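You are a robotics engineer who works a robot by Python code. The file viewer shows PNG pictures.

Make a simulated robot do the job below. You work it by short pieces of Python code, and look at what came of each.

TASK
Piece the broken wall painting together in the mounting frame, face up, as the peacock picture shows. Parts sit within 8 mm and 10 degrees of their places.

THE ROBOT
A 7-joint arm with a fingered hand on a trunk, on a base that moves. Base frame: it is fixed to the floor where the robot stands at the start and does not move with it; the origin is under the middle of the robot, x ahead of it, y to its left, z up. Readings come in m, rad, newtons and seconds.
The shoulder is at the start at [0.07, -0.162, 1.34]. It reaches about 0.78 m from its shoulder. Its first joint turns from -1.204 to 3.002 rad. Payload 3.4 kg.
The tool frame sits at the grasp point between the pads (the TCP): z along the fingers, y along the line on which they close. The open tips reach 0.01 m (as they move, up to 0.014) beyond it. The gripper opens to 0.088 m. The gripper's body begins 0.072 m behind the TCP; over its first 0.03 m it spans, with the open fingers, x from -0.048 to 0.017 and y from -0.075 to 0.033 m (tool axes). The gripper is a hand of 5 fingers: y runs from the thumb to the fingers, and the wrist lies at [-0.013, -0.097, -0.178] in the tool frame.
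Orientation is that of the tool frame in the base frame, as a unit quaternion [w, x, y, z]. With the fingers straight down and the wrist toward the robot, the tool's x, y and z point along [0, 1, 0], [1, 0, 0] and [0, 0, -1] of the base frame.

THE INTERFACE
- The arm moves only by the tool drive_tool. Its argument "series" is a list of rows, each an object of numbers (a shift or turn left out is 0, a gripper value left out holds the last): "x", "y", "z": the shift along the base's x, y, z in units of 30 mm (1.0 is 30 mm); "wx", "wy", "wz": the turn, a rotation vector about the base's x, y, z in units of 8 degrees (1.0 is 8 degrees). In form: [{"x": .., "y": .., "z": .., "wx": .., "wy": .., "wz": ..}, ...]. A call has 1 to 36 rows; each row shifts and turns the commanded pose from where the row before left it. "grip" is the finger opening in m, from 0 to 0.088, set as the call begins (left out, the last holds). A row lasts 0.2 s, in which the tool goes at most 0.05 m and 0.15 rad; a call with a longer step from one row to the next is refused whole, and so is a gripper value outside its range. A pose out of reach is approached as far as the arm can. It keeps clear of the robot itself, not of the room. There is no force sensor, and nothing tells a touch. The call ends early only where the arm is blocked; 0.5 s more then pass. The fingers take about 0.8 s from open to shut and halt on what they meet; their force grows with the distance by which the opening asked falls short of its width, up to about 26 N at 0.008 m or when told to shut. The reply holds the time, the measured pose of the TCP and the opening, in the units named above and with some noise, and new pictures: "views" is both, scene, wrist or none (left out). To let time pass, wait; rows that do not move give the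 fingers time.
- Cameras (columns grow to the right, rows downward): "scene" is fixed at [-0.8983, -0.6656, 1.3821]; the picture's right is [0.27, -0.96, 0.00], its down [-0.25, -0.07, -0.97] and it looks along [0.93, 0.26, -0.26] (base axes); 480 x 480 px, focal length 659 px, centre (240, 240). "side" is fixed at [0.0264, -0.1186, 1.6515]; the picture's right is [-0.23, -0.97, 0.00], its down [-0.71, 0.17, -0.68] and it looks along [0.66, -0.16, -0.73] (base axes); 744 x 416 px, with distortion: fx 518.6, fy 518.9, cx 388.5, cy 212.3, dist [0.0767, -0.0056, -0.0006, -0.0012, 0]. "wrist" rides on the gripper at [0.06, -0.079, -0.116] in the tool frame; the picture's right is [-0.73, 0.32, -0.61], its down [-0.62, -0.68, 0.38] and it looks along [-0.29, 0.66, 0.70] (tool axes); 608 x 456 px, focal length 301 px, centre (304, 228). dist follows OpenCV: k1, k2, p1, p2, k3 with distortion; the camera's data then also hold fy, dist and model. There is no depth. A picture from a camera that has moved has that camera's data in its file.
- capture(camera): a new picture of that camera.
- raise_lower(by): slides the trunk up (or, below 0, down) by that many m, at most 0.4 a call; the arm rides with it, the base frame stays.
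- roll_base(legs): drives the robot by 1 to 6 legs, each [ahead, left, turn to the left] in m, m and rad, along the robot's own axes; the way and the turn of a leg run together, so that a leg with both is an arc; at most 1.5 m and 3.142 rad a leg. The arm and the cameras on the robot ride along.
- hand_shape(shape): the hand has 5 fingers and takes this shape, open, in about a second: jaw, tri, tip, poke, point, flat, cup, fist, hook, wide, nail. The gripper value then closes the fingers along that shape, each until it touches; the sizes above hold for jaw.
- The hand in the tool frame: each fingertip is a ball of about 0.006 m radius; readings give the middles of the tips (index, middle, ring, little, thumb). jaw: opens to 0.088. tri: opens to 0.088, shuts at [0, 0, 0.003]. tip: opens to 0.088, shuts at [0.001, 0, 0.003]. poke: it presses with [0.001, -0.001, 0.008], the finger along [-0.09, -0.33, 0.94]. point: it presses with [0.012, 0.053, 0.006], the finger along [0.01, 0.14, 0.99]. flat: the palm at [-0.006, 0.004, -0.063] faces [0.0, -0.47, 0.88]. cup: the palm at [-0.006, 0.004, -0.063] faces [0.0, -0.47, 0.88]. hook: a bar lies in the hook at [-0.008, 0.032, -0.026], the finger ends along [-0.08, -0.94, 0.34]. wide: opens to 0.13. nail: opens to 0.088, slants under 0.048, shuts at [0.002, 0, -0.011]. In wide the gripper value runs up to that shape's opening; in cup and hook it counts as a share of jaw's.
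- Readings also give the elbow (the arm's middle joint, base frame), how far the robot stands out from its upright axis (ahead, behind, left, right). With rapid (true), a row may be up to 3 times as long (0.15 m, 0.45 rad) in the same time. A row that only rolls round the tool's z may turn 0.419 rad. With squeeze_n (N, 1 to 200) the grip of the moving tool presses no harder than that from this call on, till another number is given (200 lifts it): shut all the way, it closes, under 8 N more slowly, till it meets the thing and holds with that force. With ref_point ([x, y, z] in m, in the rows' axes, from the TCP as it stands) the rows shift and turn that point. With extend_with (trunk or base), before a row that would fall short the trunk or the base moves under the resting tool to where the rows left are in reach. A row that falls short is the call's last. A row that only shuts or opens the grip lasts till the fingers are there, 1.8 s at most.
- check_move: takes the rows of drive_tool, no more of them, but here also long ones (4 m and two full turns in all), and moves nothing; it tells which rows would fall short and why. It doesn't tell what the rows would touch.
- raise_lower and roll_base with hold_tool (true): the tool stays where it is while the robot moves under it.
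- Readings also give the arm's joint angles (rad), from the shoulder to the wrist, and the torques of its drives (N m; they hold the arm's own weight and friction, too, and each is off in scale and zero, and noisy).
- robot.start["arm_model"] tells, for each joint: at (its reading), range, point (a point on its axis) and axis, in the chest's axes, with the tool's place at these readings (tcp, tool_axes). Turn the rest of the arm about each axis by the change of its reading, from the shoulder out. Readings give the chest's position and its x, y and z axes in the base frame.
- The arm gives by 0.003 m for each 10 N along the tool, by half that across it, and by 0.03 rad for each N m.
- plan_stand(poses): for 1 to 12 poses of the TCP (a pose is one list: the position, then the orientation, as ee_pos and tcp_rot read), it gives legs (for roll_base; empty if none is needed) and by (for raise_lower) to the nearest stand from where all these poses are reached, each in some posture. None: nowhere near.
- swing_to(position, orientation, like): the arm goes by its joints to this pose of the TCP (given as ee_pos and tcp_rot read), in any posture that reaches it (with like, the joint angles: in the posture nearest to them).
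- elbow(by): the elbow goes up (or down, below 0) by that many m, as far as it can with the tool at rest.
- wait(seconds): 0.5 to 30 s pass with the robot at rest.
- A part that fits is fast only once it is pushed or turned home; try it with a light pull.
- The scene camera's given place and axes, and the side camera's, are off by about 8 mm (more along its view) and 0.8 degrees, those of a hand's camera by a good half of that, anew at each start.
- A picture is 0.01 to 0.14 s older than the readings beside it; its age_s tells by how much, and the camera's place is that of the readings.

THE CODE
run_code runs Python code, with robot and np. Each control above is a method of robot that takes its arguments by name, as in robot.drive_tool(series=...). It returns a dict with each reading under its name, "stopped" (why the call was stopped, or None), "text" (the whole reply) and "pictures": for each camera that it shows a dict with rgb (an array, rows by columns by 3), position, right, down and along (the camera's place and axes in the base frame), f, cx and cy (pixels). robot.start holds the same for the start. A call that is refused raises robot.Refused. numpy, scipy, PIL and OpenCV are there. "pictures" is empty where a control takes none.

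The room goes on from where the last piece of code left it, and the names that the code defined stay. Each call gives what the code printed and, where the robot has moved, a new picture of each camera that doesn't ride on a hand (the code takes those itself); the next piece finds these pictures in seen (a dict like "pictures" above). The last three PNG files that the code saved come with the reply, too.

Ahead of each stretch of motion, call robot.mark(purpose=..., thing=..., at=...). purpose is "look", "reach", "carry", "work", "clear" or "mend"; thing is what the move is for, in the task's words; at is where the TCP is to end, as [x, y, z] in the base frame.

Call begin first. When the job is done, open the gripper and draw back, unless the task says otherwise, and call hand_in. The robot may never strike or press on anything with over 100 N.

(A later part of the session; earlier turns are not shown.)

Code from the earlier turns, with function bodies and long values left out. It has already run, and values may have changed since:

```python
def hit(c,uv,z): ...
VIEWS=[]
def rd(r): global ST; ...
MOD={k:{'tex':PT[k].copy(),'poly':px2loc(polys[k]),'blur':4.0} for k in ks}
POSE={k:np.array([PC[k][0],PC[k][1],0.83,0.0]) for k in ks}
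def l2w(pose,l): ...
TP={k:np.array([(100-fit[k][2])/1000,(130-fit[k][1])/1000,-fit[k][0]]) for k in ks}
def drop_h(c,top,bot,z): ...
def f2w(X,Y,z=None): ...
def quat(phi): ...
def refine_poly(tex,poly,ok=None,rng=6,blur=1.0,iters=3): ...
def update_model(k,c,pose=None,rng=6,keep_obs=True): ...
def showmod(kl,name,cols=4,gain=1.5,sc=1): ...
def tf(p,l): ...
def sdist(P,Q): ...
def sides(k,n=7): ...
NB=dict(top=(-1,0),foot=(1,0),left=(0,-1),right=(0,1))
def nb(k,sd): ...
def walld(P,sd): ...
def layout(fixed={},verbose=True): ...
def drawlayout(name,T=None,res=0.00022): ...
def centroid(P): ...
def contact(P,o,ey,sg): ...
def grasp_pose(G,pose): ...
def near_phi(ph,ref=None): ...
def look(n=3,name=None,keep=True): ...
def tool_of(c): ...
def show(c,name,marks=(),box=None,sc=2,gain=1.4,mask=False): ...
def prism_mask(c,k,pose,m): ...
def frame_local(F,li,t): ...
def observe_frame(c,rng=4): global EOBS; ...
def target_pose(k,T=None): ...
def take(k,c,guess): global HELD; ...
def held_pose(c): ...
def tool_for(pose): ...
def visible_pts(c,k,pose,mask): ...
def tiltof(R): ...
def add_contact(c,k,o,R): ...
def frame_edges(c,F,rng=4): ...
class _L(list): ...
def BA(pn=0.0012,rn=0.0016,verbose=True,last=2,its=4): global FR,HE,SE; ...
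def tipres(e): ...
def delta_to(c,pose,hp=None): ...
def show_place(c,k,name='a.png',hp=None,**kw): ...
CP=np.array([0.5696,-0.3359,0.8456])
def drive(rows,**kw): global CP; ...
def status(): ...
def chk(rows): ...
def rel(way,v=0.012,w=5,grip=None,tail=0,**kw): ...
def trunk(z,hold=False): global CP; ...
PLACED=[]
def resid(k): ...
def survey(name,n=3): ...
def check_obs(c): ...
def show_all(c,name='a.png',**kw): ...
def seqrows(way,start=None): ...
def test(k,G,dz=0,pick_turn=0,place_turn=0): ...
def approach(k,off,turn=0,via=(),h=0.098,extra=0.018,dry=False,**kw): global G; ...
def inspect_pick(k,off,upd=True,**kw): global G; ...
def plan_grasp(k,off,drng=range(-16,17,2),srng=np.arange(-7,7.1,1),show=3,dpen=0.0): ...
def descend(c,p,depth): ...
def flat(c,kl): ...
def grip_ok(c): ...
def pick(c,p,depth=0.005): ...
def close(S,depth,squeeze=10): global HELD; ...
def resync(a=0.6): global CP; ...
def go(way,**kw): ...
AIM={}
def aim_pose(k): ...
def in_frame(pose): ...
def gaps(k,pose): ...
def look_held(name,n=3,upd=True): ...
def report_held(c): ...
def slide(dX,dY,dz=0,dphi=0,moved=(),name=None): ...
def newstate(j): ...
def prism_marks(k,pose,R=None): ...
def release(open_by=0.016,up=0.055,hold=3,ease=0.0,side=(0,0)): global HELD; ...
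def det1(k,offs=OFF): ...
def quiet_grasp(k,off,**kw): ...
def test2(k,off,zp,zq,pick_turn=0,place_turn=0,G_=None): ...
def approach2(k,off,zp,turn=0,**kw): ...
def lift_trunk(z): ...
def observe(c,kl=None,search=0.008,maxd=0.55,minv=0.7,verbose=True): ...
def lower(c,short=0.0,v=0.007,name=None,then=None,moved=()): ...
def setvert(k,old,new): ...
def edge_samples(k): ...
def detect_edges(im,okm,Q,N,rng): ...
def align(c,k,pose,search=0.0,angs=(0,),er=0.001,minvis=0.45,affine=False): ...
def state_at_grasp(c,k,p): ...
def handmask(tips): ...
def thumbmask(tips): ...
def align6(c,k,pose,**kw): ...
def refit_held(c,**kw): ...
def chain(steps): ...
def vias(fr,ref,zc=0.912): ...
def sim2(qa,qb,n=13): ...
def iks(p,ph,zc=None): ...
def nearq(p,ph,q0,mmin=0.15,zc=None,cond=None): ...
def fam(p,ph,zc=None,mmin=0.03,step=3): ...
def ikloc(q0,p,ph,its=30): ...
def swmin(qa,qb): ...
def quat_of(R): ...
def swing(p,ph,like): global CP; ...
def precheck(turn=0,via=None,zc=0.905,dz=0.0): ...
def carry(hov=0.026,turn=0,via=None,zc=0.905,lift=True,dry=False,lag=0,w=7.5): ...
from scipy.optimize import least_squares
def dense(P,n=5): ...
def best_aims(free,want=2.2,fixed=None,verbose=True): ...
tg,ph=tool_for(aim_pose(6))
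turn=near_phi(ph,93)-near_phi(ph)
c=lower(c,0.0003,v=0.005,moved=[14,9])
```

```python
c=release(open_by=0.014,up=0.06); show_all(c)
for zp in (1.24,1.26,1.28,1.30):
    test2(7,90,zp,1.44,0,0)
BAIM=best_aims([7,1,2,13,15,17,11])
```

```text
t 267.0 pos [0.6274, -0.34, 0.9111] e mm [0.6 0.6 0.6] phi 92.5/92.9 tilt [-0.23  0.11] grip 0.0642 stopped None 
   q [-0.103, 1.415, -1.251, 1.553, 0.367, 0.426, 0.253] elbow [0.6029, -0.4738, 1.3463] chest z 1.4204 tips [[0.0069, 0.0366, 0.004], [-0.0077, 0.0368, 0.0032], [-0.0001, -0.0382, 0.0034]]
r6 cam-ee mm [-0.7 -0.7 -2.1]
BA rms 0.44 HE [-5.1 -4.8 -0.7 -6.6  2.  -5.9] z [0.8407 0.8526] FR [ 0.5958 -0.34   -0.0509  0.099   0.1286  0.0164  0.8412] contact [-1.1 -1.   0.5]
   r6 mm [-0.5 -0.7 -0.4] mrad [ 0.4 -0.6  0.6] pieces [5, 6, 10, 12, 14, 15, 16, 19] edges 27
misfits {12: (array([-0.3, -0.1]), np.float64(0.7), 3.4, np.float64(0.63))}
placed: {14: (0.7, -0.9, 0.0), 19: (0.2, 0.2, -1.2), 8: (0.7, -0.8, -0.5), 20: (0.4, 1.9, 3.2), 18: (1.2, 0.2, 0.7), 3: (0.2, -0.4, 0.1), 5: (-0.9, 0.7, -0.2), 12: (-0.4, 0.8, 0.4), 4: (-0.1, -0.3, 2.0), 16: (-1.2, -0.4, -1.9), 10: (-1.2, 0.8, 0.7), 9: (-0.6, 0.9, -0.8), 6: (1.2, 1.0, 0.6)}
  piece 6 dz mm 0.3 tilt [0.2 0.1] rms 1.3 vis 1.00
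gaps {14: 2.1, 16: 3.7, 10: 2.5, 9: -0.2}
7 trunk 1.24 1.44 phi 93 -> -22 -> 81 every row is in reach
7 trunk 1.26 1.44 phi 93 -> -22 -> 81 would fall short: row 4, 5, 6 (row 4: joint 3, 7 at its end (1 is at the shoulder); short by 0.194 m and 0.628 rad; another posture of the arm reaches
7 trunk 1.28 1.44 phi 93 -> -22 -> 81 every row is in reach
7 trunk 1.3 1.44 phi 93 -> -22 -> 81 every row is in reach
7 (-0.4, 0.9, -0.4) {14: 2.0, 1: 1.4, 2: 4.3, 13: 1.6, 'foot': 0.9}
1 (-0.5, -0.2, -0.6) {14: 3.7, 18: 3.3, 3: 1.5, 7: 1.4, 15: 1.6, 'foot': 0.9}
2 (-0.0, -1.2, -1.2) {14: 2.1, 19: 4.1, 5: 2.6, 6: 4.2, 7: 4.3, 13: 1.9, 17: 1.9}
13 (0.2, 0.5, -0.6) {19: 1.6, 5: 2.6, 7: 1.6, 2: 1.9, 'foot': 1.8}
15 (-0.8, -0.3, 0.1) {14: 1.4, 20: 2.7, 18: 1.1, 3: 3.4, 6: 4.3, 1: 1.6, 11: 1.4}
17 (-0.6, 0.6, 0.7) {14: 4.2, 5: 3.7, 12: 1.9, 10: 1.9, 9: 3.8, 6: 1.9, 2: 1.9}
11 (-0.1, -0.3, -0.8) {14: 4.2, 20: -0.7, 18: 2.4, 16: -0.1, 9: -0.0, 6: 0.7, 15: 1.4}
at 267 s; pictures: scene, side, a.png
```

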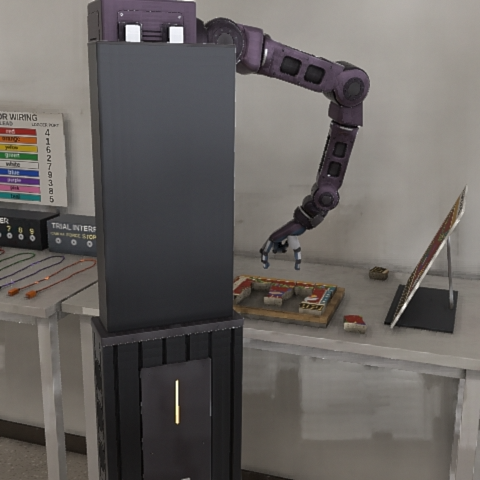

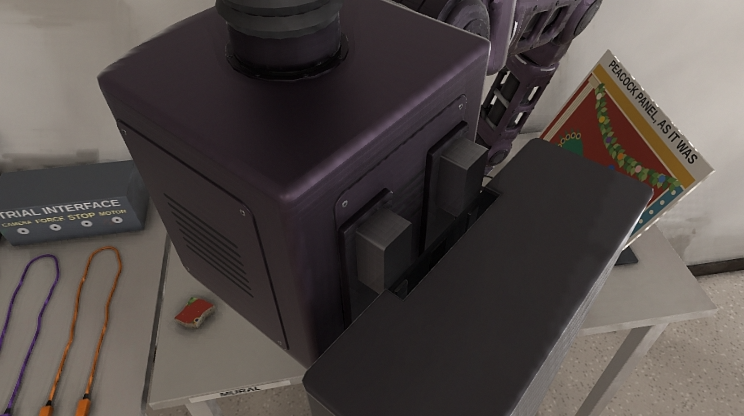

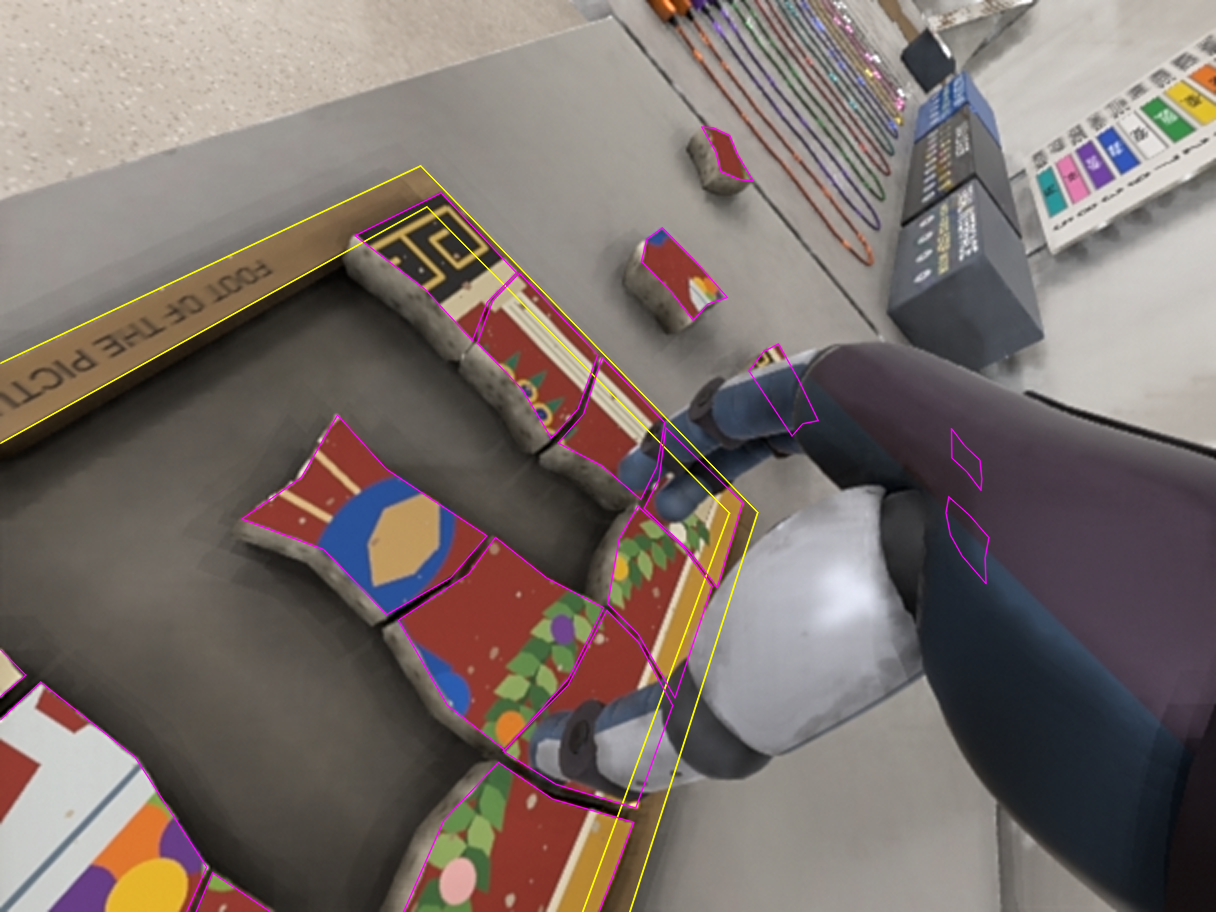

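```python
if approach2(7,90,1.29):
    c,p=inspect_pick(7,90)
```

```text
cost 4.44 d -6 s 4 width 52.7 (8, -7, 8) 0.7
t 271.8 pos [0.8956, -0.5603, 1.0678] e mm [ 1.4 -0.5 -1.3] phi -22.2/-21.9 tilt [0.1  0.06] grip 0.072 stopped None 
   q [-0.553, 1.742, -0.71, 1.122, 1.873, -0.016, 0.787] elbow [0.6331, -0.4564, 1.4395] chest z 1.421 tips [[0.0071, 0.0403, 0.0045], [-0.0082, 0.0406, 0.0031], [-0.0006, -0.0417, 0.0032]]
t 273.8 pos [0.8944, -0.561, 0.9386] e mm [-0.6 -0.9  1.3] phi -22.0/-21.9 tilt [0.25 0.03] grip 0.072 stopped None 
   q [-0.569, 1.735, -0.689, 1.117, 1.717, -0.017, 0.935] elbow [0.6322, -0.4566, 1.307] chest z 1.2938 tips [[0.0071, 0.0403, 0.0045], [-0.0082, 0.0406, 0.0031], [-0.0006, -0.0417, 0.0032]]
h7 cam-ee mm [ 0.3 -0.1 -1.3]
BA rms 0.44 HE [-5.1 -4.8 -0.7 -6.6  1.9 -5.9] z [0.8407 0.8526] FR [ 0.5957 -0.3399 -0.051   0.0989  0.1286  0.0164  0.8412] contact [-1.1 -1.1  0.4]
   h7 mm [ 1.5 -0.6  0.6] mrad [ 0.3  0.6 -0.2] pieces [7] edges 0
placed: {14: (0.7, -0.9, 0.0), 19: (0.3, 0.2, -1.2), 8: (0.7, -0.8, -0.5), 20: (0.4, 1.9, 3.2), 18: (1.2, 0.2, 0.7), 3: (0.2, -0.4, 0.1), 5: (-0.9, 0.7, -0.2), 12: (-0.4, 0.8, 0.4), 4: (-0.1, -0.4, 2.0), 16: (-1.2, -0.4, -1.9), 10: (-1.2, 0.8, 0.7), 9: (-0.5, 0.9, -0.8), 6: (1.2, 1.0, 0.6)}
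vis 1.0 rms 11.462734577831593
cost 1.90 d -6 s 3 width 52.7 (8, -11, 3) 0.4
cost 1.99 d -8 s 3 width 52.8 (10, -9, 5) 0.3
clearance to others mm 178.0 to itself [7.6 8.  7.9]
at 274 s; pictures: scene, side, a.png, b.png
```

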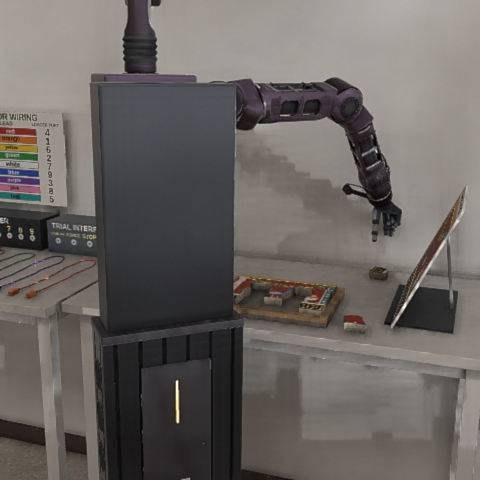

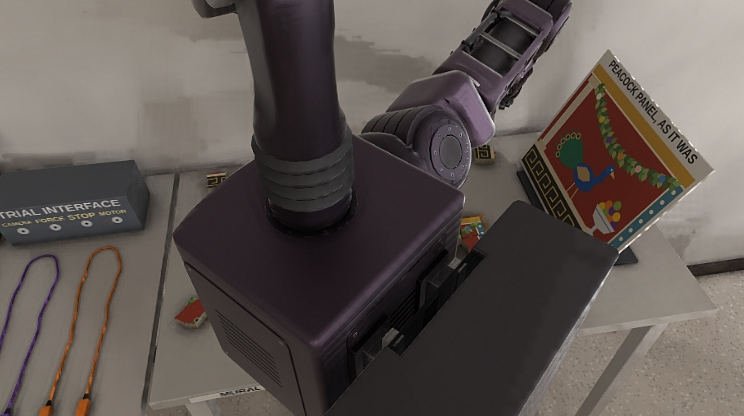

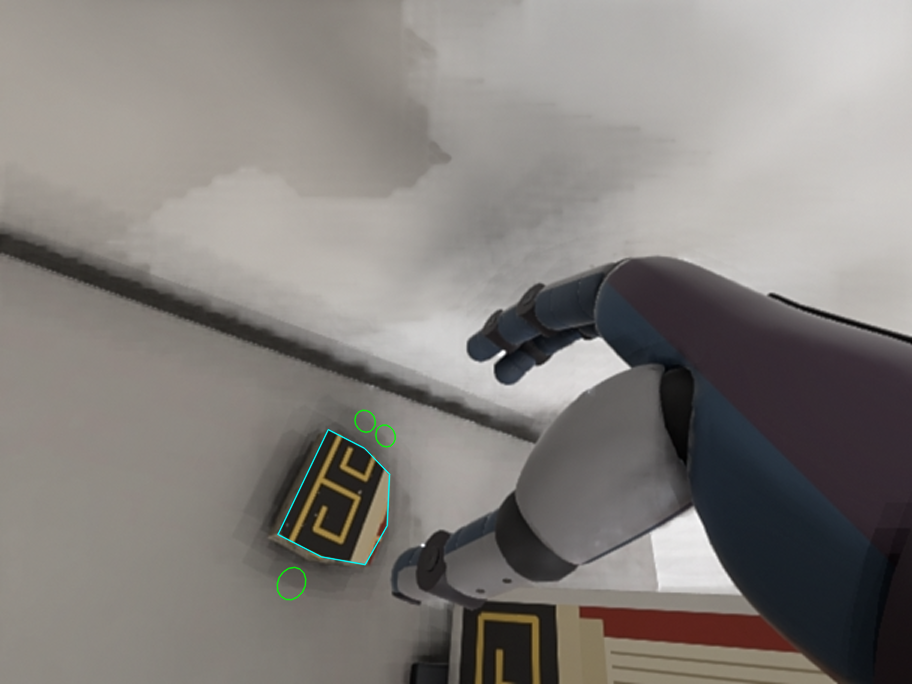

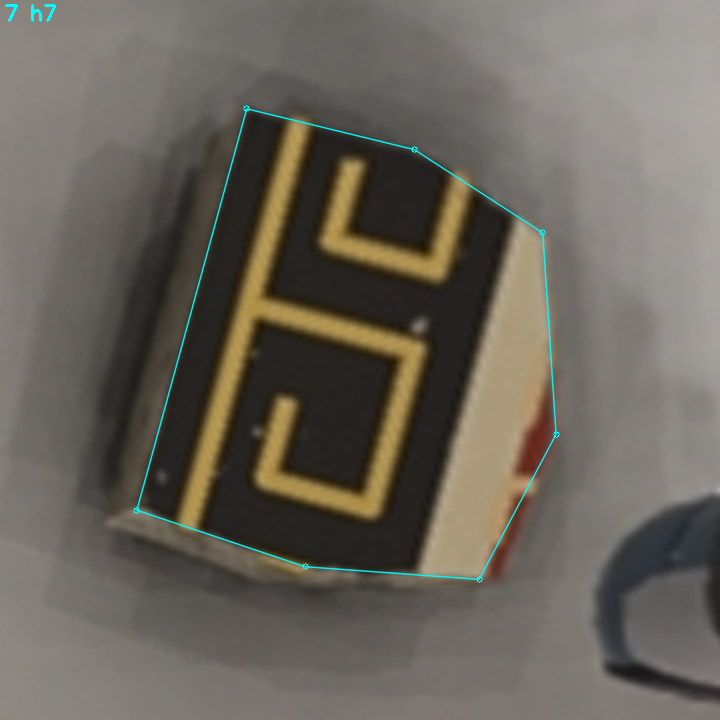

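```python
setvert(7,(479,579),(497,581)); setvert(7,(305,566),(297,570)); setvert(7,(556,434),(557,428))
showmod([7],'b.png',cols=1,sc=3)
layout(); print({k:resid(k) for k in PLACED}); print(gaps(7,target_pose(7)))
G=plan_grasp(7,90,show=4)
gx,gy,gp=grasp_pose(G,p); gp=near_phi(gp); tx,ty,tp=grasp_pose(G,target_pose(7)); tp=near_phi(tp,81); dz=1.44-ST['chest position'][2]
for fr in ((0.5,0.5),(0.3,0.6),(0.7,0.4)):
    way=[(gx,gy,0.838,gp),(gx+(tx-gx)*fr[0],gy+(ty-gy)*fr[0],0.93-dz,gp+(tp-gp)*fr[1]),(tx,ty,0.89-dz,tp),(tx,ty,0.85-dz,tp)]
    print(robot.check_move(series=seqrows(way))['text'].split('\n')[0][:150])
```

```text
gap [2.497  1.4946] rms 0.3402952783814231
{14: (0.1, -0.9, -0.6), 19: (0.3, 0.0, -1.3), 8: (0.6, -0.7, -0.5), 20: (0.3, 2.1, 3.2), 18: (1.2, 0.3, 0.6), 3: (0.3, -0.3, 0.1), 5: (-0.8, 0.6, -0.3), 12: (-0.4, 0.7, 0.4), 4: (-0.2, -0.5, 1.9), 16: (-1.3, -0.3, -1.9), 10: (-1.2, 0.7, 0.6), 9: (-0.8, 0.9, -1.0), 6: (0.8, 1.0, 0.3)}
{14: 2.1, 'foot': 1.2}
cost 1.83 d -8 s 3 width 53.3 (10, -9, 3) 0.4
cost 1.87 d -6 s 3 width 53.3 (8, -11, 1) 0.5
cost 2.08 d -8 s 2 width 53.2 (10, -9, 3) 0.7
cost 2.17 d -6 s 4 width 53.3 (8, -11, 1) 0.2
every row is in reach
every row is in reach
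every row is in reach
at 274 s; pictures: scene, side, b.png
```

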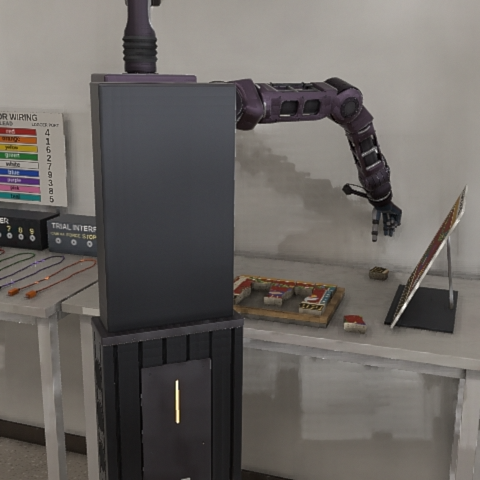

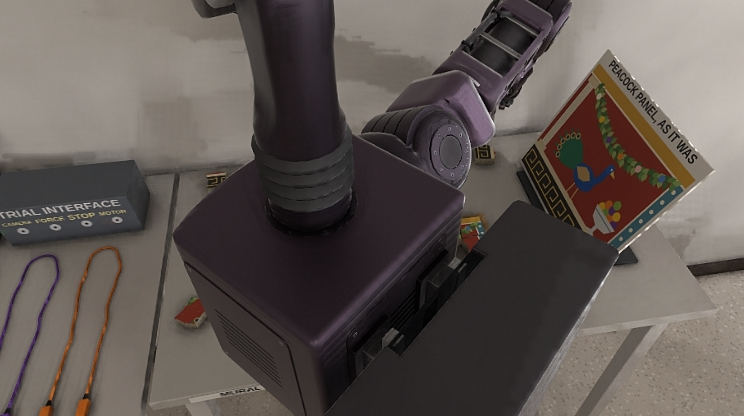

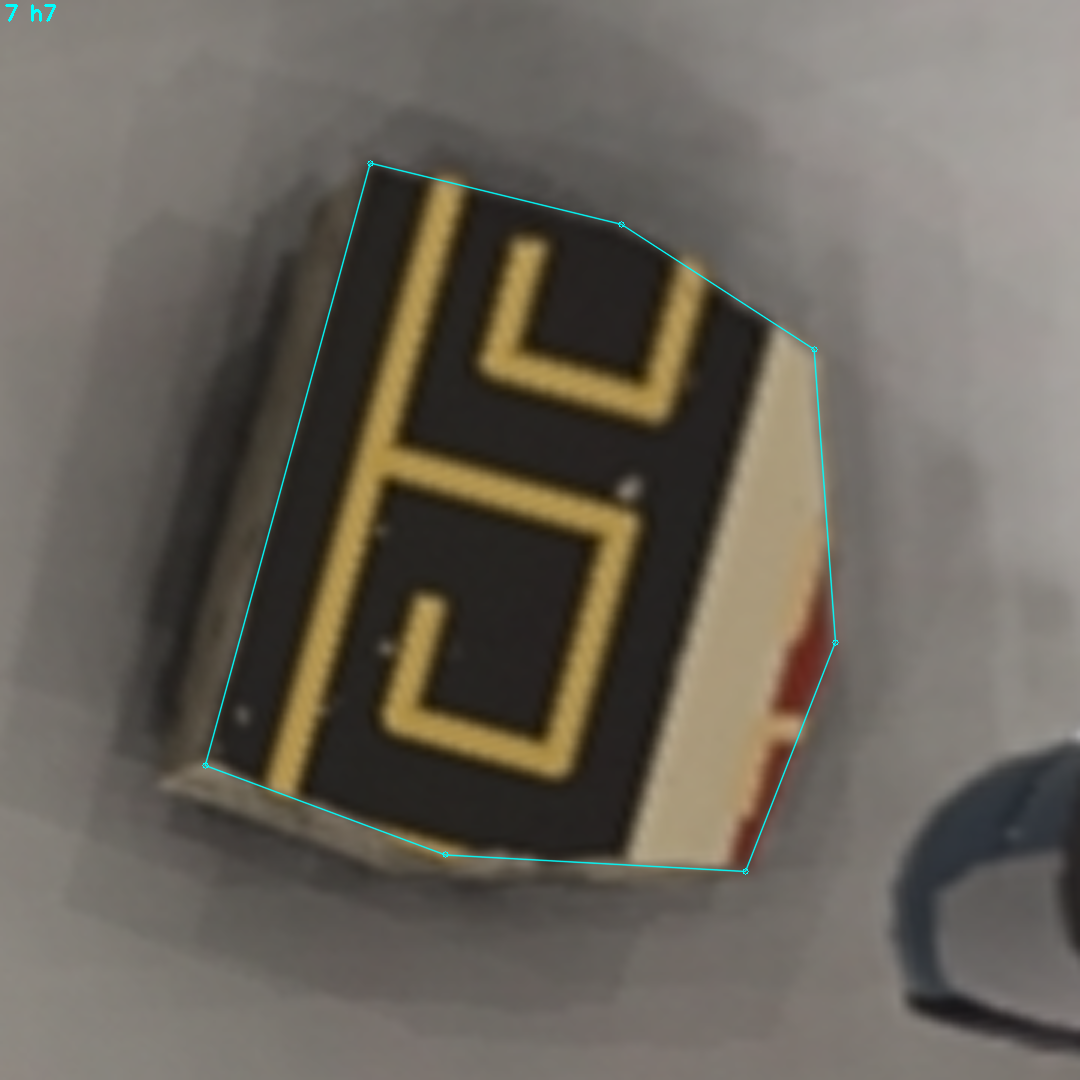

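```python
ok=pick(c,p,0.0055); print(ok)
BAIM=best_aims([7,1,2,13,15,17,11])
```

```text
descend [-0.0031  0.0011 -0.1   ] -2.1412719298402294
t 276.5 pos [0.8899, -0.5599, 0.8374] e mm [-1.6 -0.3 -0.7] phi -24.5/-24.1 tilt [0.1  0.06] grip 0.072 stopped None 
   q [-0.229, 1.189, -0.269, 0.745, 1.248, -0.351, 0.602] elbow [0.5887, -0.4593, 1.1641] chest z 1.2913 tips [[0.0071, 0.0403, 0.0045], [-0.0082, 0.0406, 0.0031], [-0.0006, -0.0417, 0.0032]]
g7 cam-ee mm [ 2.6  0.2 -0.3]
at grasp: offset in tool mm [ 0.8 -0.2] depth [8.6 7.2 7.6] gap [7.7 8.9 8.6] tilt [0.  0.2] rms 2.7 vis 0.79
trim {'z': 0.07815585287479129}
t 279.0 pos [0.8912, -0.5605, 0.8391] e mm [-0.3 -0.9 -1.3] phi -24.5/-24.1 tilt [0.1  0.06] grip 0.0481 stopped None 
   q [-0.243, 1.196, -0.265, 0.757, 1.244, -0.349, 0.618] elbow [0.5893, -0.4633, 1.169] chest z 1.2913 tips [[0.0061, 0.0297, 0.0035], [-0.0081, 0.0279, 0.0035], [-0.0008, -0.0331, 0.0028]]
c7 cam-ee mm [-0.5  0.1 -0.9]
held: shift in tool [ 1.  -1.3  2.2] turn 1.3 depth [5.5 5.5 5. ] gap [-1.8 -2.2 -1.2] tilt [0.  0.1] rms 3.5 vis 0.78
True
7 (-0.1, 0.2, 0.0) {14: 2.1, 1: 1.9, 2: 2.9, 13: 1.9, 15: 2.1, 'foot': 1.2}
1 (-0.5, 0.1, -0.5) {14: 3.5, 18: 3.4, 3: 1.8, 7: 1.9, 15: 1.6, 'foot': 0.8}
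2 (-0.2, -1.2, -1.4) {14: 2.2, 19: 3.9, 5: 2.6, 6: 4.4, 7: 2.9, 13: 2.0, 17: 2.0}
13 (-0.1, 0.1, -0.7) {19: 1.9, 5: 3.0, 7: 1.9, 2: 2.0, 'foot': 1.4}
15 (-0.8, -0.2, -0.1) {14: 1.4, 20: 2.7, 18: 1.1, 3: 3.4, 6: 4.3, 7: 2.1, 1: 1.6, 11: 1.4}
17 (-0.7, 0.6, 0.6) {14: 4.2, 5: 3.6, 12: 1.9, 10: 2.0, 9: 3.9, 6: 1.9, 2: 2.0}
11 (-0.2, -0.2, -0.8) {14: 4.2, 20: -0.7, 18: 2.4, 16: -0.1, 9: -0.1, 6: 0.7, 15: 1.4}
at 279 s; pictures: scene, side, a.png
```

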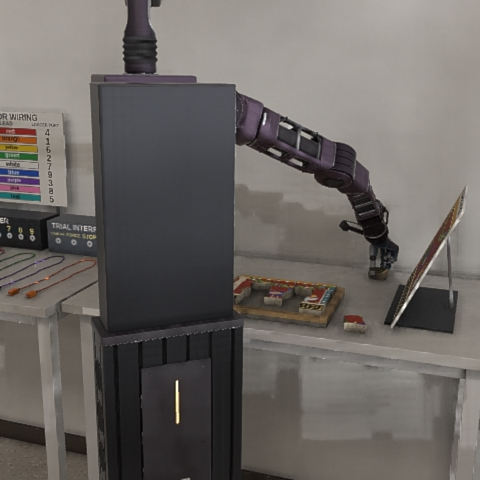

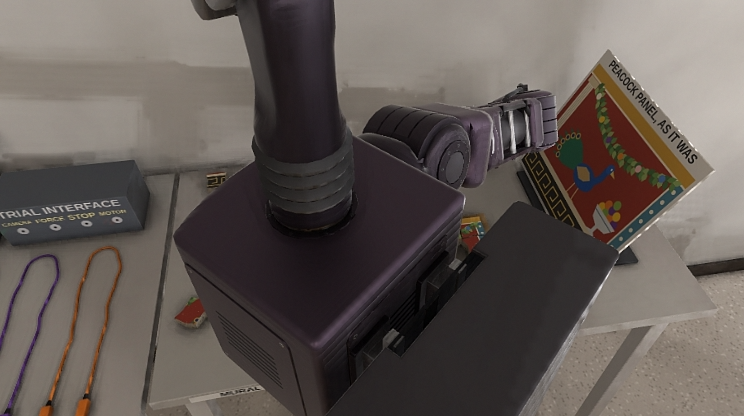

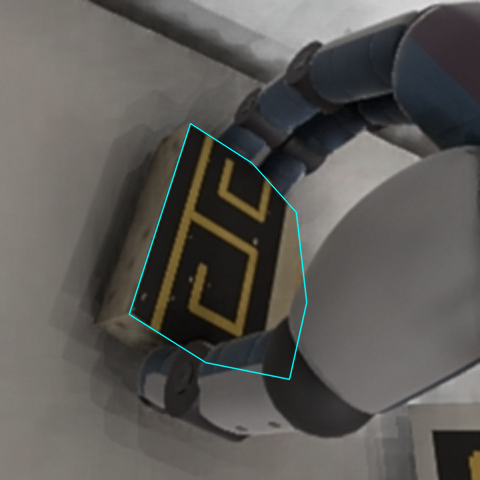

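```python
AIM[7]=(0.1,0.2,0.0)
lift_trunk(1.44)
if carry(0.026,lift=False,zc=0.95,dry=True) and precheck(zc=0.95,via=[((CP[0]+0.53)/2,(CP[1]-0.34)/2,0.95,28)]):
    carry(0.026,lift=False,zc=0.95)
    c=look_held('p7a'); show_place(c,7)
```

```text
t 281.4 pos [0.8917, -0.5607, 0.9879] e mm [ 0.2 -1.1 -1.2] phi -24.5/-24.1 tilt [0.1  0.06] grip 0.0484 stopped None 
   q [-0.227, 1.19, -0.279, 0.745, 1.253, -0.346, 0.606] elbow [0.5899, -0.4623, 1.3155] chest z 1.4413 tips [[0.0086, 0.0297, 0.0036], [-0.0081, 0.0279, 0.0035], [-0.0008, -0.0331, 0.0028]]
phi -> 80 every row is in reach
t 286.2 pos [0.518, -0.3382, 0.8757] e mm [-1.3 -0.8 -0.8] phi 80.0/80.2 tilt [-0.2   0.36] grip 0.0475 stopped None 
   q [-0.876, 0.965, -0.386, 1.573, -0.009, 0.239, 0.346] elbow [0.4713, -0.509, 1.3016] chest z 1.441 tips [[0.0086, 0.0297, 0.0036], [-0.0081, 0.0279, 0.0035], [-0.0003, -0.0319, 0.0021]]
p7a cam-ee mm [-0.6  1.  -0.9]
BA rms 0.44 HE [-5.1 -4.8 -0.7 -6.6  2.  -5.9] z [0.8407 0.8526] FR [ 0.5958 -0.3399 -0.051   0.0989  0.1286  0.0164  0.8412] contact [-1.1 -1.   0.4]
   p7a mm [-1.1 -0.3 -0.3] mrad [-0.3 -0.4 -0.2] pieces [6, 9, 15, 19] edges 7
in hand: moved [0.1 0.1 0.3] tilt [0.5 0.3] rms 3.1 vis 0.77 depth [5.2 5.3 4.1] gap [-1.5 -2.3 -2.3]
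held piece: offset from place X,Y [-2.5 -0.7] yaw 0.2 above seat 24.1 world tilt [-0.3  0.1] gaps {14: 4.7, 'foot': -1.3}
at 286 s; pictures: scene, side, a.png
```

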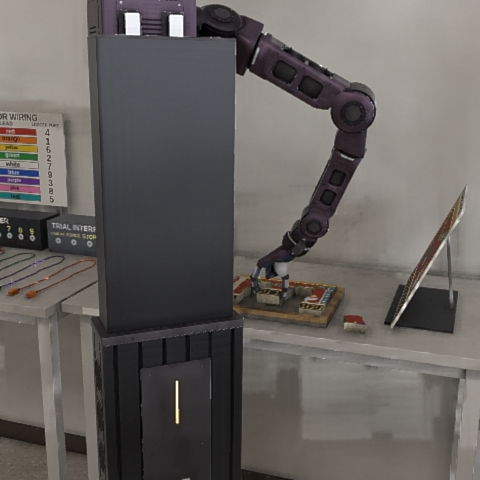

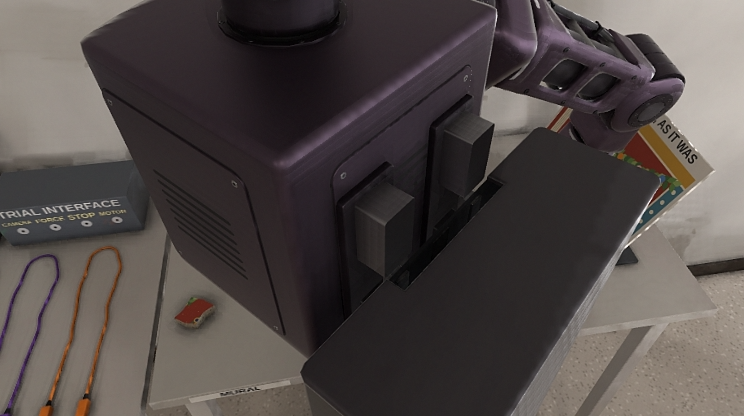

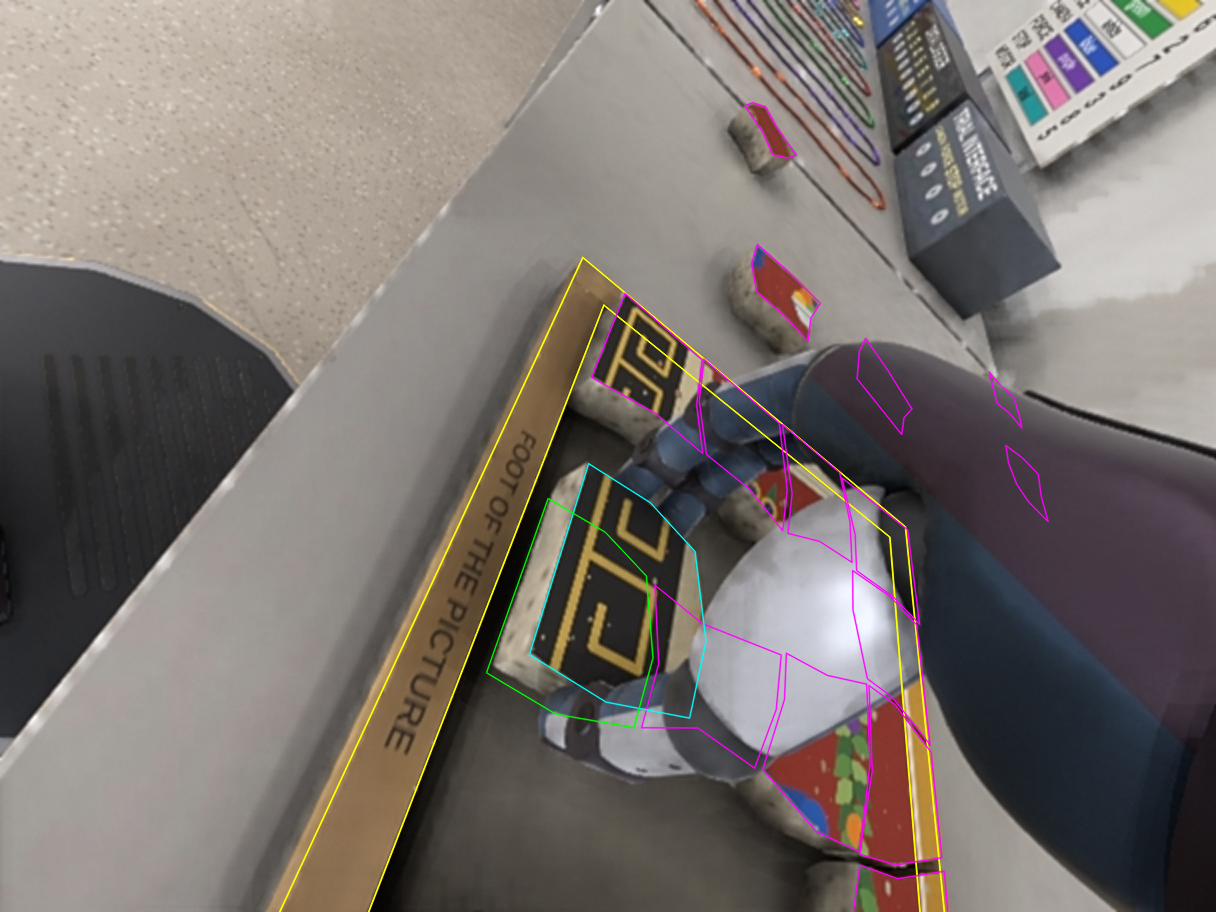

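```python
c=lower(c,0.0003,v=0.005,moved=[14]); show_place(c,7)
```

```text
lower [  2.7   0.8 -23.8] -0.2 aimed gaps {14: 2.0, 'foot': 1.3}
t 287.7 pos [0.5213, -0.3364, 0.8523] e mm [0.1 0.7 0.1] phi 80.0/80.0 tilt [-0.2   0.36] grip 0.0485 stopped None 
   q [-0.761, 0.927, -0.475, 1.452, -0.031, 0.281, 0.36] elbow [0.4727, -0.4959, 1.2783] chest z 1.441 tips [[0.0063, 0.0295, 0.0043], [-0.0081, 0.0279, 0.0035], [-0.0003, -0.0319, 0.0021]]
p7b cam-ee mm [-1.   1.5 -1.1]
BA rms 0.44 HE [-5.1 -4.8 -0.7 -6.5  1.9 -5.9] z [0.8407 0.8526] FR [ 0.5958 -0.3399 -0.051   0.0989  0.1286  0.0164  0.8412] contact [-1.1 -1.   0.4]
   p7b mm [-0.3 -0.5  0.3] mrad [ 0.1  0.9 -0.6] pieces [6, 15, 19] edges 7
in hand: moved [-0.1 -0.1  0.1] tilt [1.5 0.5] rms 3.1 vis 0.77 depth [5.6 5.2 4.1] gap [-2.  -2.2 -2.3]
held piece: offset from place X,Y [1.2 1.3] yaw -0.4 above seat 1.1 world tilt [-1.2  0.5] gaps {14: 0.6, 'foot': 2.6}
at 288 s; pictures: scene, side, a.png
```

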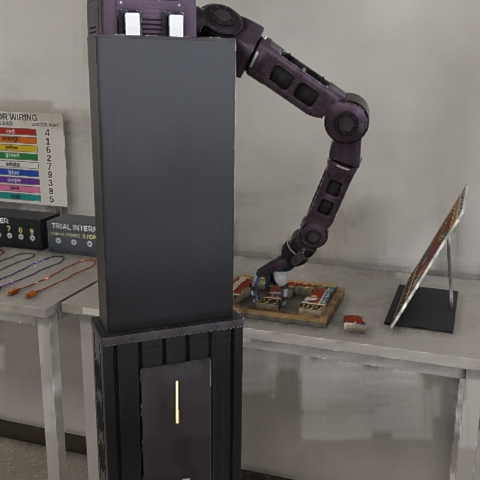

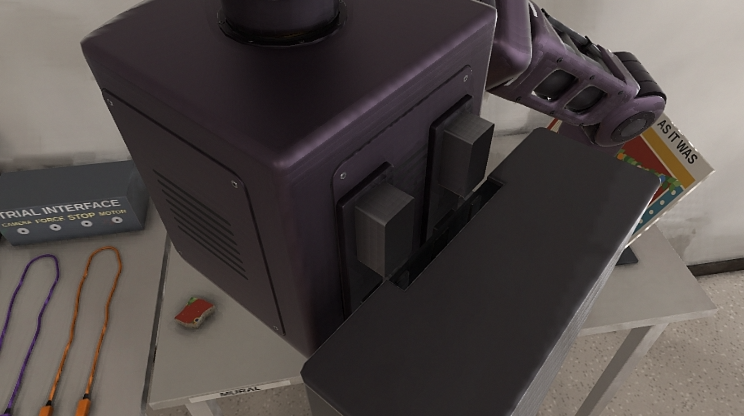

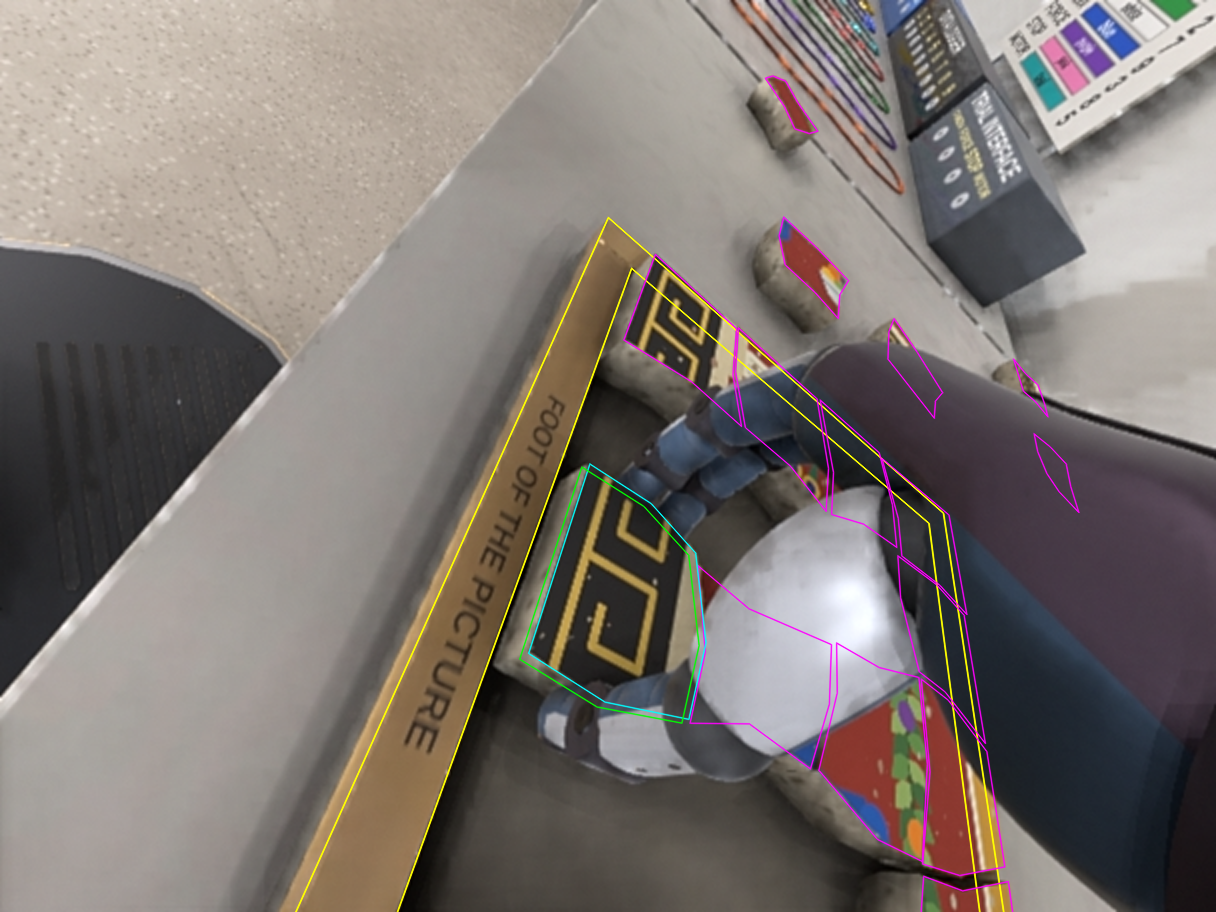

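```python
c=slide(-1.0,-1.0,-0.0006 if False else -0.6,0) if False else None
```

```text
at 288 s; pictures: none, as the robot has not moved
```

```python
c=slide(-0.9,-0.9,-0.5,0.2)
c=release(open_by=0.014,up=0.06); show_all(c)
for zp in (1.18,1.22,1.25): test2(1,0,zp,1.45)
for zp in (1.25,1.28,1.30): test2(2,180,zp,1.35); test2(2,180,zp,1.40)
test2(13,0,1.44,1.44); test2(13,180,1.35,1.44,-360,360)
```

```text
t 288.4 pos [0.5215, -0.3379, 0.8526] e mm [1.3 0.1 0.9] phi 80.0/80.2 tilt [-0.2   0.36] grip 0.0485 stopped None 
   q [-0.764, 0.925, -0.473, 1.452, -0.031, 0.283, 0.36] elbow [0.4704, -0.4987, 1.2797] chest z 1.441 tips [[0.0063, 0.0295, 0.0043], [-0.0081, 0.0279, 0.0035], [-0.0003, -0.0319, 0.0021]]
p7c cam-ee mm [-1.5  1.9 -0.7]
BA rms 0.44 HE [-5.1 -4.8 -0.7 -6.6  1.9 -5.9] z [0.8407 0.8526] FR [ 0.5958 -0.3399 -0.051   0.0989  0.1286  0.0164  0.8412] contact [-1.1 -1.   0.4]
   p7c mm [-0.6  0.4 -1. ] mrad [-2.6  0.2  0.5] pieces [6, 15, 19] edges 5
in hand: moved [-0.1 -0.  -0. ] tilt [1.  0.5] rms 3.0 vis 0.77 depth [5.7 5.2 4.2] gap [-2.  -2.2 -2.3]
held piece: offset from place X,Y [0.9 0.8] yaw -0.5 above seat 0.3 world tilt [-0.7  0.4] gaps {14: 1.1, 'foot': 2.3}
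t 290.9 pos [0.5214, -0.3369, 0.9138] e mm [0.5 0.4 0.9] phi 80.0/80.2 tilt [-0.21  0.25] grip 0.0637 stopped None 
   q [-1.054, 1.03, -0.236, 1.74, 0.035, 0.18, 0.332] elbow [0.4737, -0.5235, 1.3339] chest z 1.441 tips [[0.0064, 0.0372, 0.0043], [-0.0068, 0.0375, 0.0038], [-0.0003, -0.0378, 0.0032]]
r7 cam-ee mm [-2.3  0.8 -2. ]
BA rms 0.44 HE [-5.1 -4.8 -0.7 -6.6  1.9 -5.9] z [0.8407 0.8526] FR [ 0.5958 -0.3399 -0.051   0.0989  0.1286  0.0164  0.8412] contact [-1.1 -1.   0.4]
   r7 mm [-0.9 -1.  -0.5] mrad [ 0.4  0.5 -1.9] pieces [7, 9, 15, 19] edges 7
placed: {14: (0.1, -0.9, -0.6), 19: (0.4, 0.0, -1.3), 8: (0.6, -0.7, -0.5), 20: (0.3, 2.1, 3.2), 18: (1.2, 0.3, 0.6), 3: (0.3, -0.3, 0.1), 5: (-0.8, 0.6, -0.3), 12: (-0.4, 0.7, 0.4), 4: (-0.2, -0.5, 1.9), 16: (-1.3, -0.3, -1.9), 10: (-1.2, 0.7, 0.6), 9: (-0.8, 0.8, -0.6), 6: (0.9, 0.9, 0.3), 7: (0.5, -0.2, -0.0)}
  piece 7 dz mm -0.3 tilt [0.2 0.1] rms 1.3 vis 0.95
gaps {14: 1.7, 'foot': 1.8}
1 trunk 1.18 1.45 phi 80 -> -3 -> -3 every row is in reach
1 trunk 1.22 1.45 phi 80 -> -3 -> -3 every row is in reach
1 trunk 1.25 1.45 phi 80 -> -3 -> -3 every row is in reach
2 trunk 1.25 1.35 phi 80 -> -11 -> 165 every row is in reach
2 trunk 1.25 1.4 phi 80 -> -11 -> 165 every row is in reach
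2 trunk 1.28 1.35 phi 80 -> -11 -> 165 every row is in reach
2 trunk 1.28 1.4 phi 80 -> -11 -> 165 every row is in reach
2 trunk 1.3 1.35 phi 80 -> -11 -> 165 every row is in reach
2 trunk 1.3 1.4 phi 80 -> -11 -> 165 every row is in reach
13 trunk 1.44 1.44 phi 80 -> 58 -> -15 every row is in reach
13 trunk 1.35 1.44 phi 80 -> -110 -> 177 would fall short: row 1, 2, 3, 4 (row 1: the arm would meet the robot's body; short by 0.144 m and 1.449 rad; another posture of the arm reaches the l
at 291 s; pictures: scene, side, a.png
```

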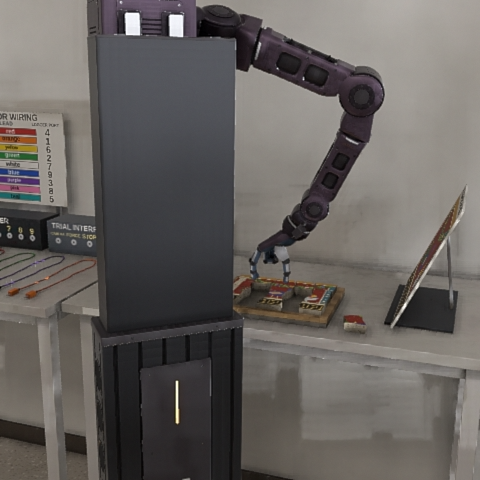

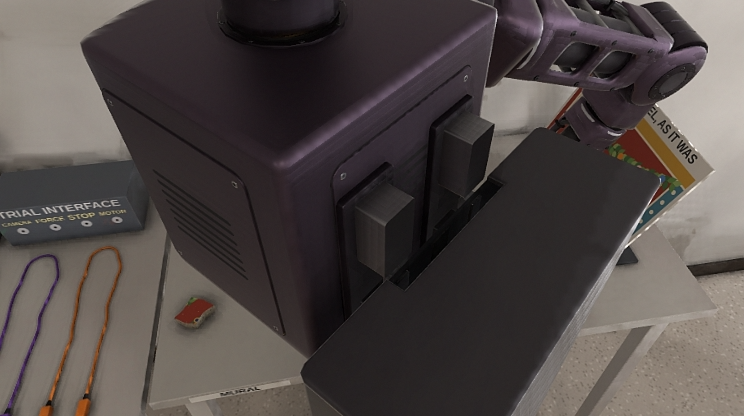

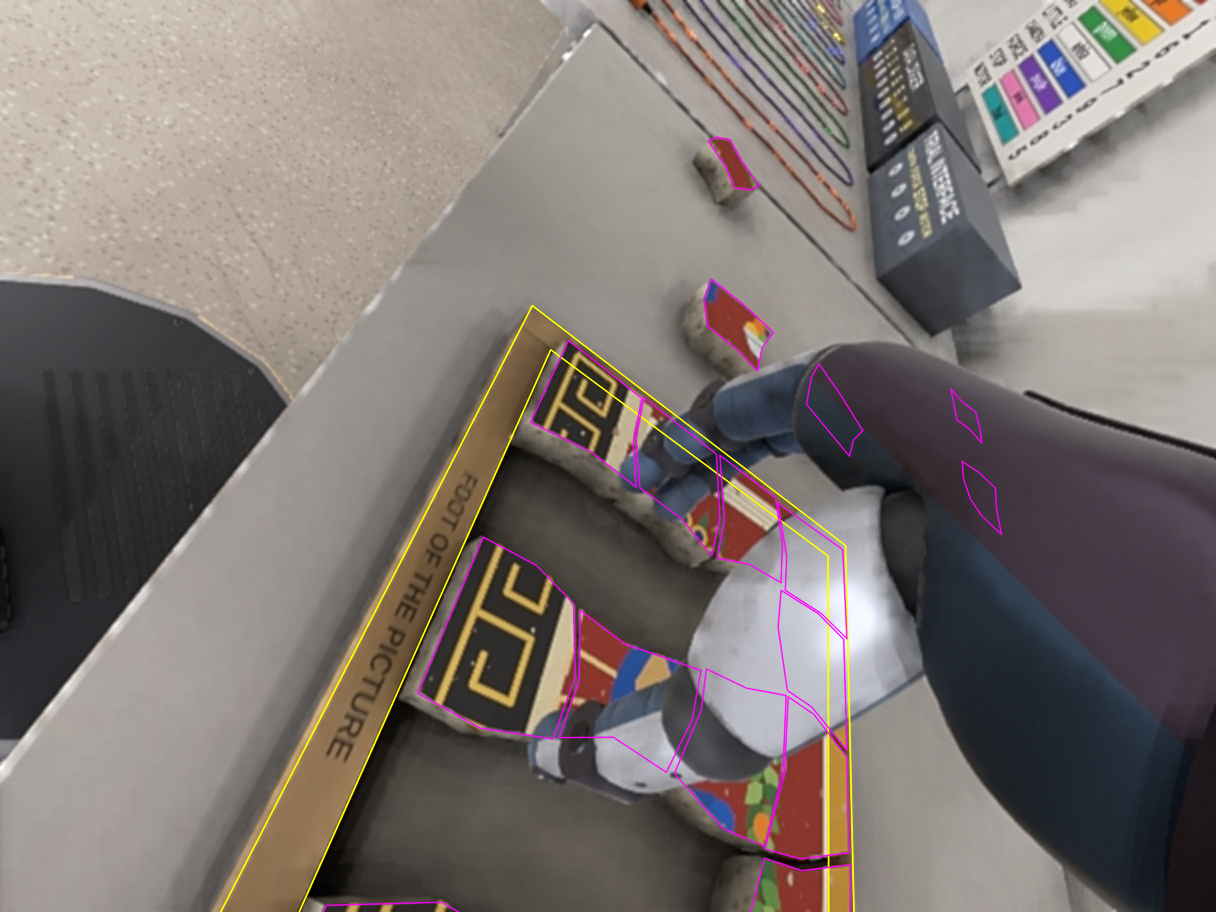

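```python
c4=[v for v in VIEWS if v.get('name')=='h4'][0]
for px in ((372,20),(398,120),(440,260),(470,370),(500,460),(550,660)):
    print(px,np.round(hit(c4,np.array(px)/1.5,0.8195),3))
for k in (1,2):
    g=quiet_grasp(k,0 if k==1 else 180); print(k,grasp_pose(g,POSE[k]),g['w'],l2w(POSE[k],MOD[k]['poly'])[:,0].max())
```

```text
(372, 20) [1.012 0.204 0.82 ]
(398, 120) [1.001 0.074 0.82 ]
(440, 260) [ 0.996 -0.072  0.82 ]
(470, 370) [ 0.989 -0.167  0.82 ]
(500, 460) [ 0.989 -0.235  0.82 ]
(550, 660) [ 0.976 -0.357  0.82 ]
1 (np.float64(0.9351130830768213), np.float64(0.05777838605983033), np.float64(-3.230033372923657)) 0.0472877197265625 0.9592450587414061
2 (np.float64(0.9257006891727958), np.float64(-0.041997773033493675), np.float64(-11.39639959799922)) 0.05412991333007812 0.9610908022550225
at 291 s; pictures: none, as the robot has not moved
```

```python
if approach2(1,0,1.23,extra=0.015):
    c,p=inspect_pick(1,0)
```

```text
cost 0.25 d -2 s 0 width 47.3 (5, -6, 3) -0.1
t 296.5 pos [0.9356, 0.0559, 1.1491] e mm [ 0.5 -1.9 -0.6] phi -5.4/-5.2 tilt [0.08 0.08] grip 0.0637 stopped None 
   q [1.164, 0.497, -1.154, 1.047, 0.536, -1.367, 1.299] elbow [0.7029, -0.1713, 1.3394] chest z 1.4408 tips [[0.0064, 0.0372, 0.0043], [-0.0068, 0.0375, 0.0038], [-0.0003, -0.0378, 0.0032]]
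t 299.8 pos [0.934, 0.0569, 0.939] e mm [-1.4  0.2  0.5] phi -5.4/-5.2 tilt [0.01 0.16] grip 0.0637 stopped None 
   q [1.169, 0.499, -1.164, 1.045, 0.545, -1.365, 1.302] elbow [0.703, -0.1698, 1.1307] chest z 1.23 tips [[0.0064, 0.0372, 0.0043], [-0.0068, 0.0375, 0.0038], [-0.0003, -0.0378, 0.0032]]
h1 cam-ee mm [ 1.1  1.4 -1.3]
BA rms 0.44 HE [-5.1 -4.8 -0.8 -6.6  1.9 -6. ] z [0.8407 0.8527] FR [ 0.5957 -0.3399 -0.0511  0.0989  0.1286  0.0164  0.8413] contact [-1.1 -1.   0.4]
   h1 mm [ 2.   3.  -0.1] mrad [-1.1  0.8 -0.6] pieces [1] edges 0
placed: {14: (0.1, -0.9, -0.6), 19: (0.4, -0.0, -1.3), 8: (0.6, -0.6, -0.5), 20: (0.3, 2.1, 3.2), 18: (1.2, 0.3, 0.6), 3: (0.3, -0.3, 0.1), 5: (-0.8, 0.6, -0.3), 12: (-0.4, 0.7, 0.4), 4: (-0.2, -0.5, 1.9), 16: (-1.3, -0.3, -1.9), 10: (-1.2, 0.7, 0.6), 9: (-0.8, 0.8, -0.6), 6: (0.8, 0.9, 0.3), 7: (0.5, -0.2, -0.0)}
vis 1.0 rms 6.565391152567539
cost 0.34 d -2 s 0 width 47.2 (6, -10, 3) 0.1
cost 0.54 d -2 s 1 width 47.3 (6, -10, 3) -0.2
clearance to others mm 58.5 to itself [7.5 7.5 7.6]
at 300 s; pictures: scene, side, a.png, b.png
```

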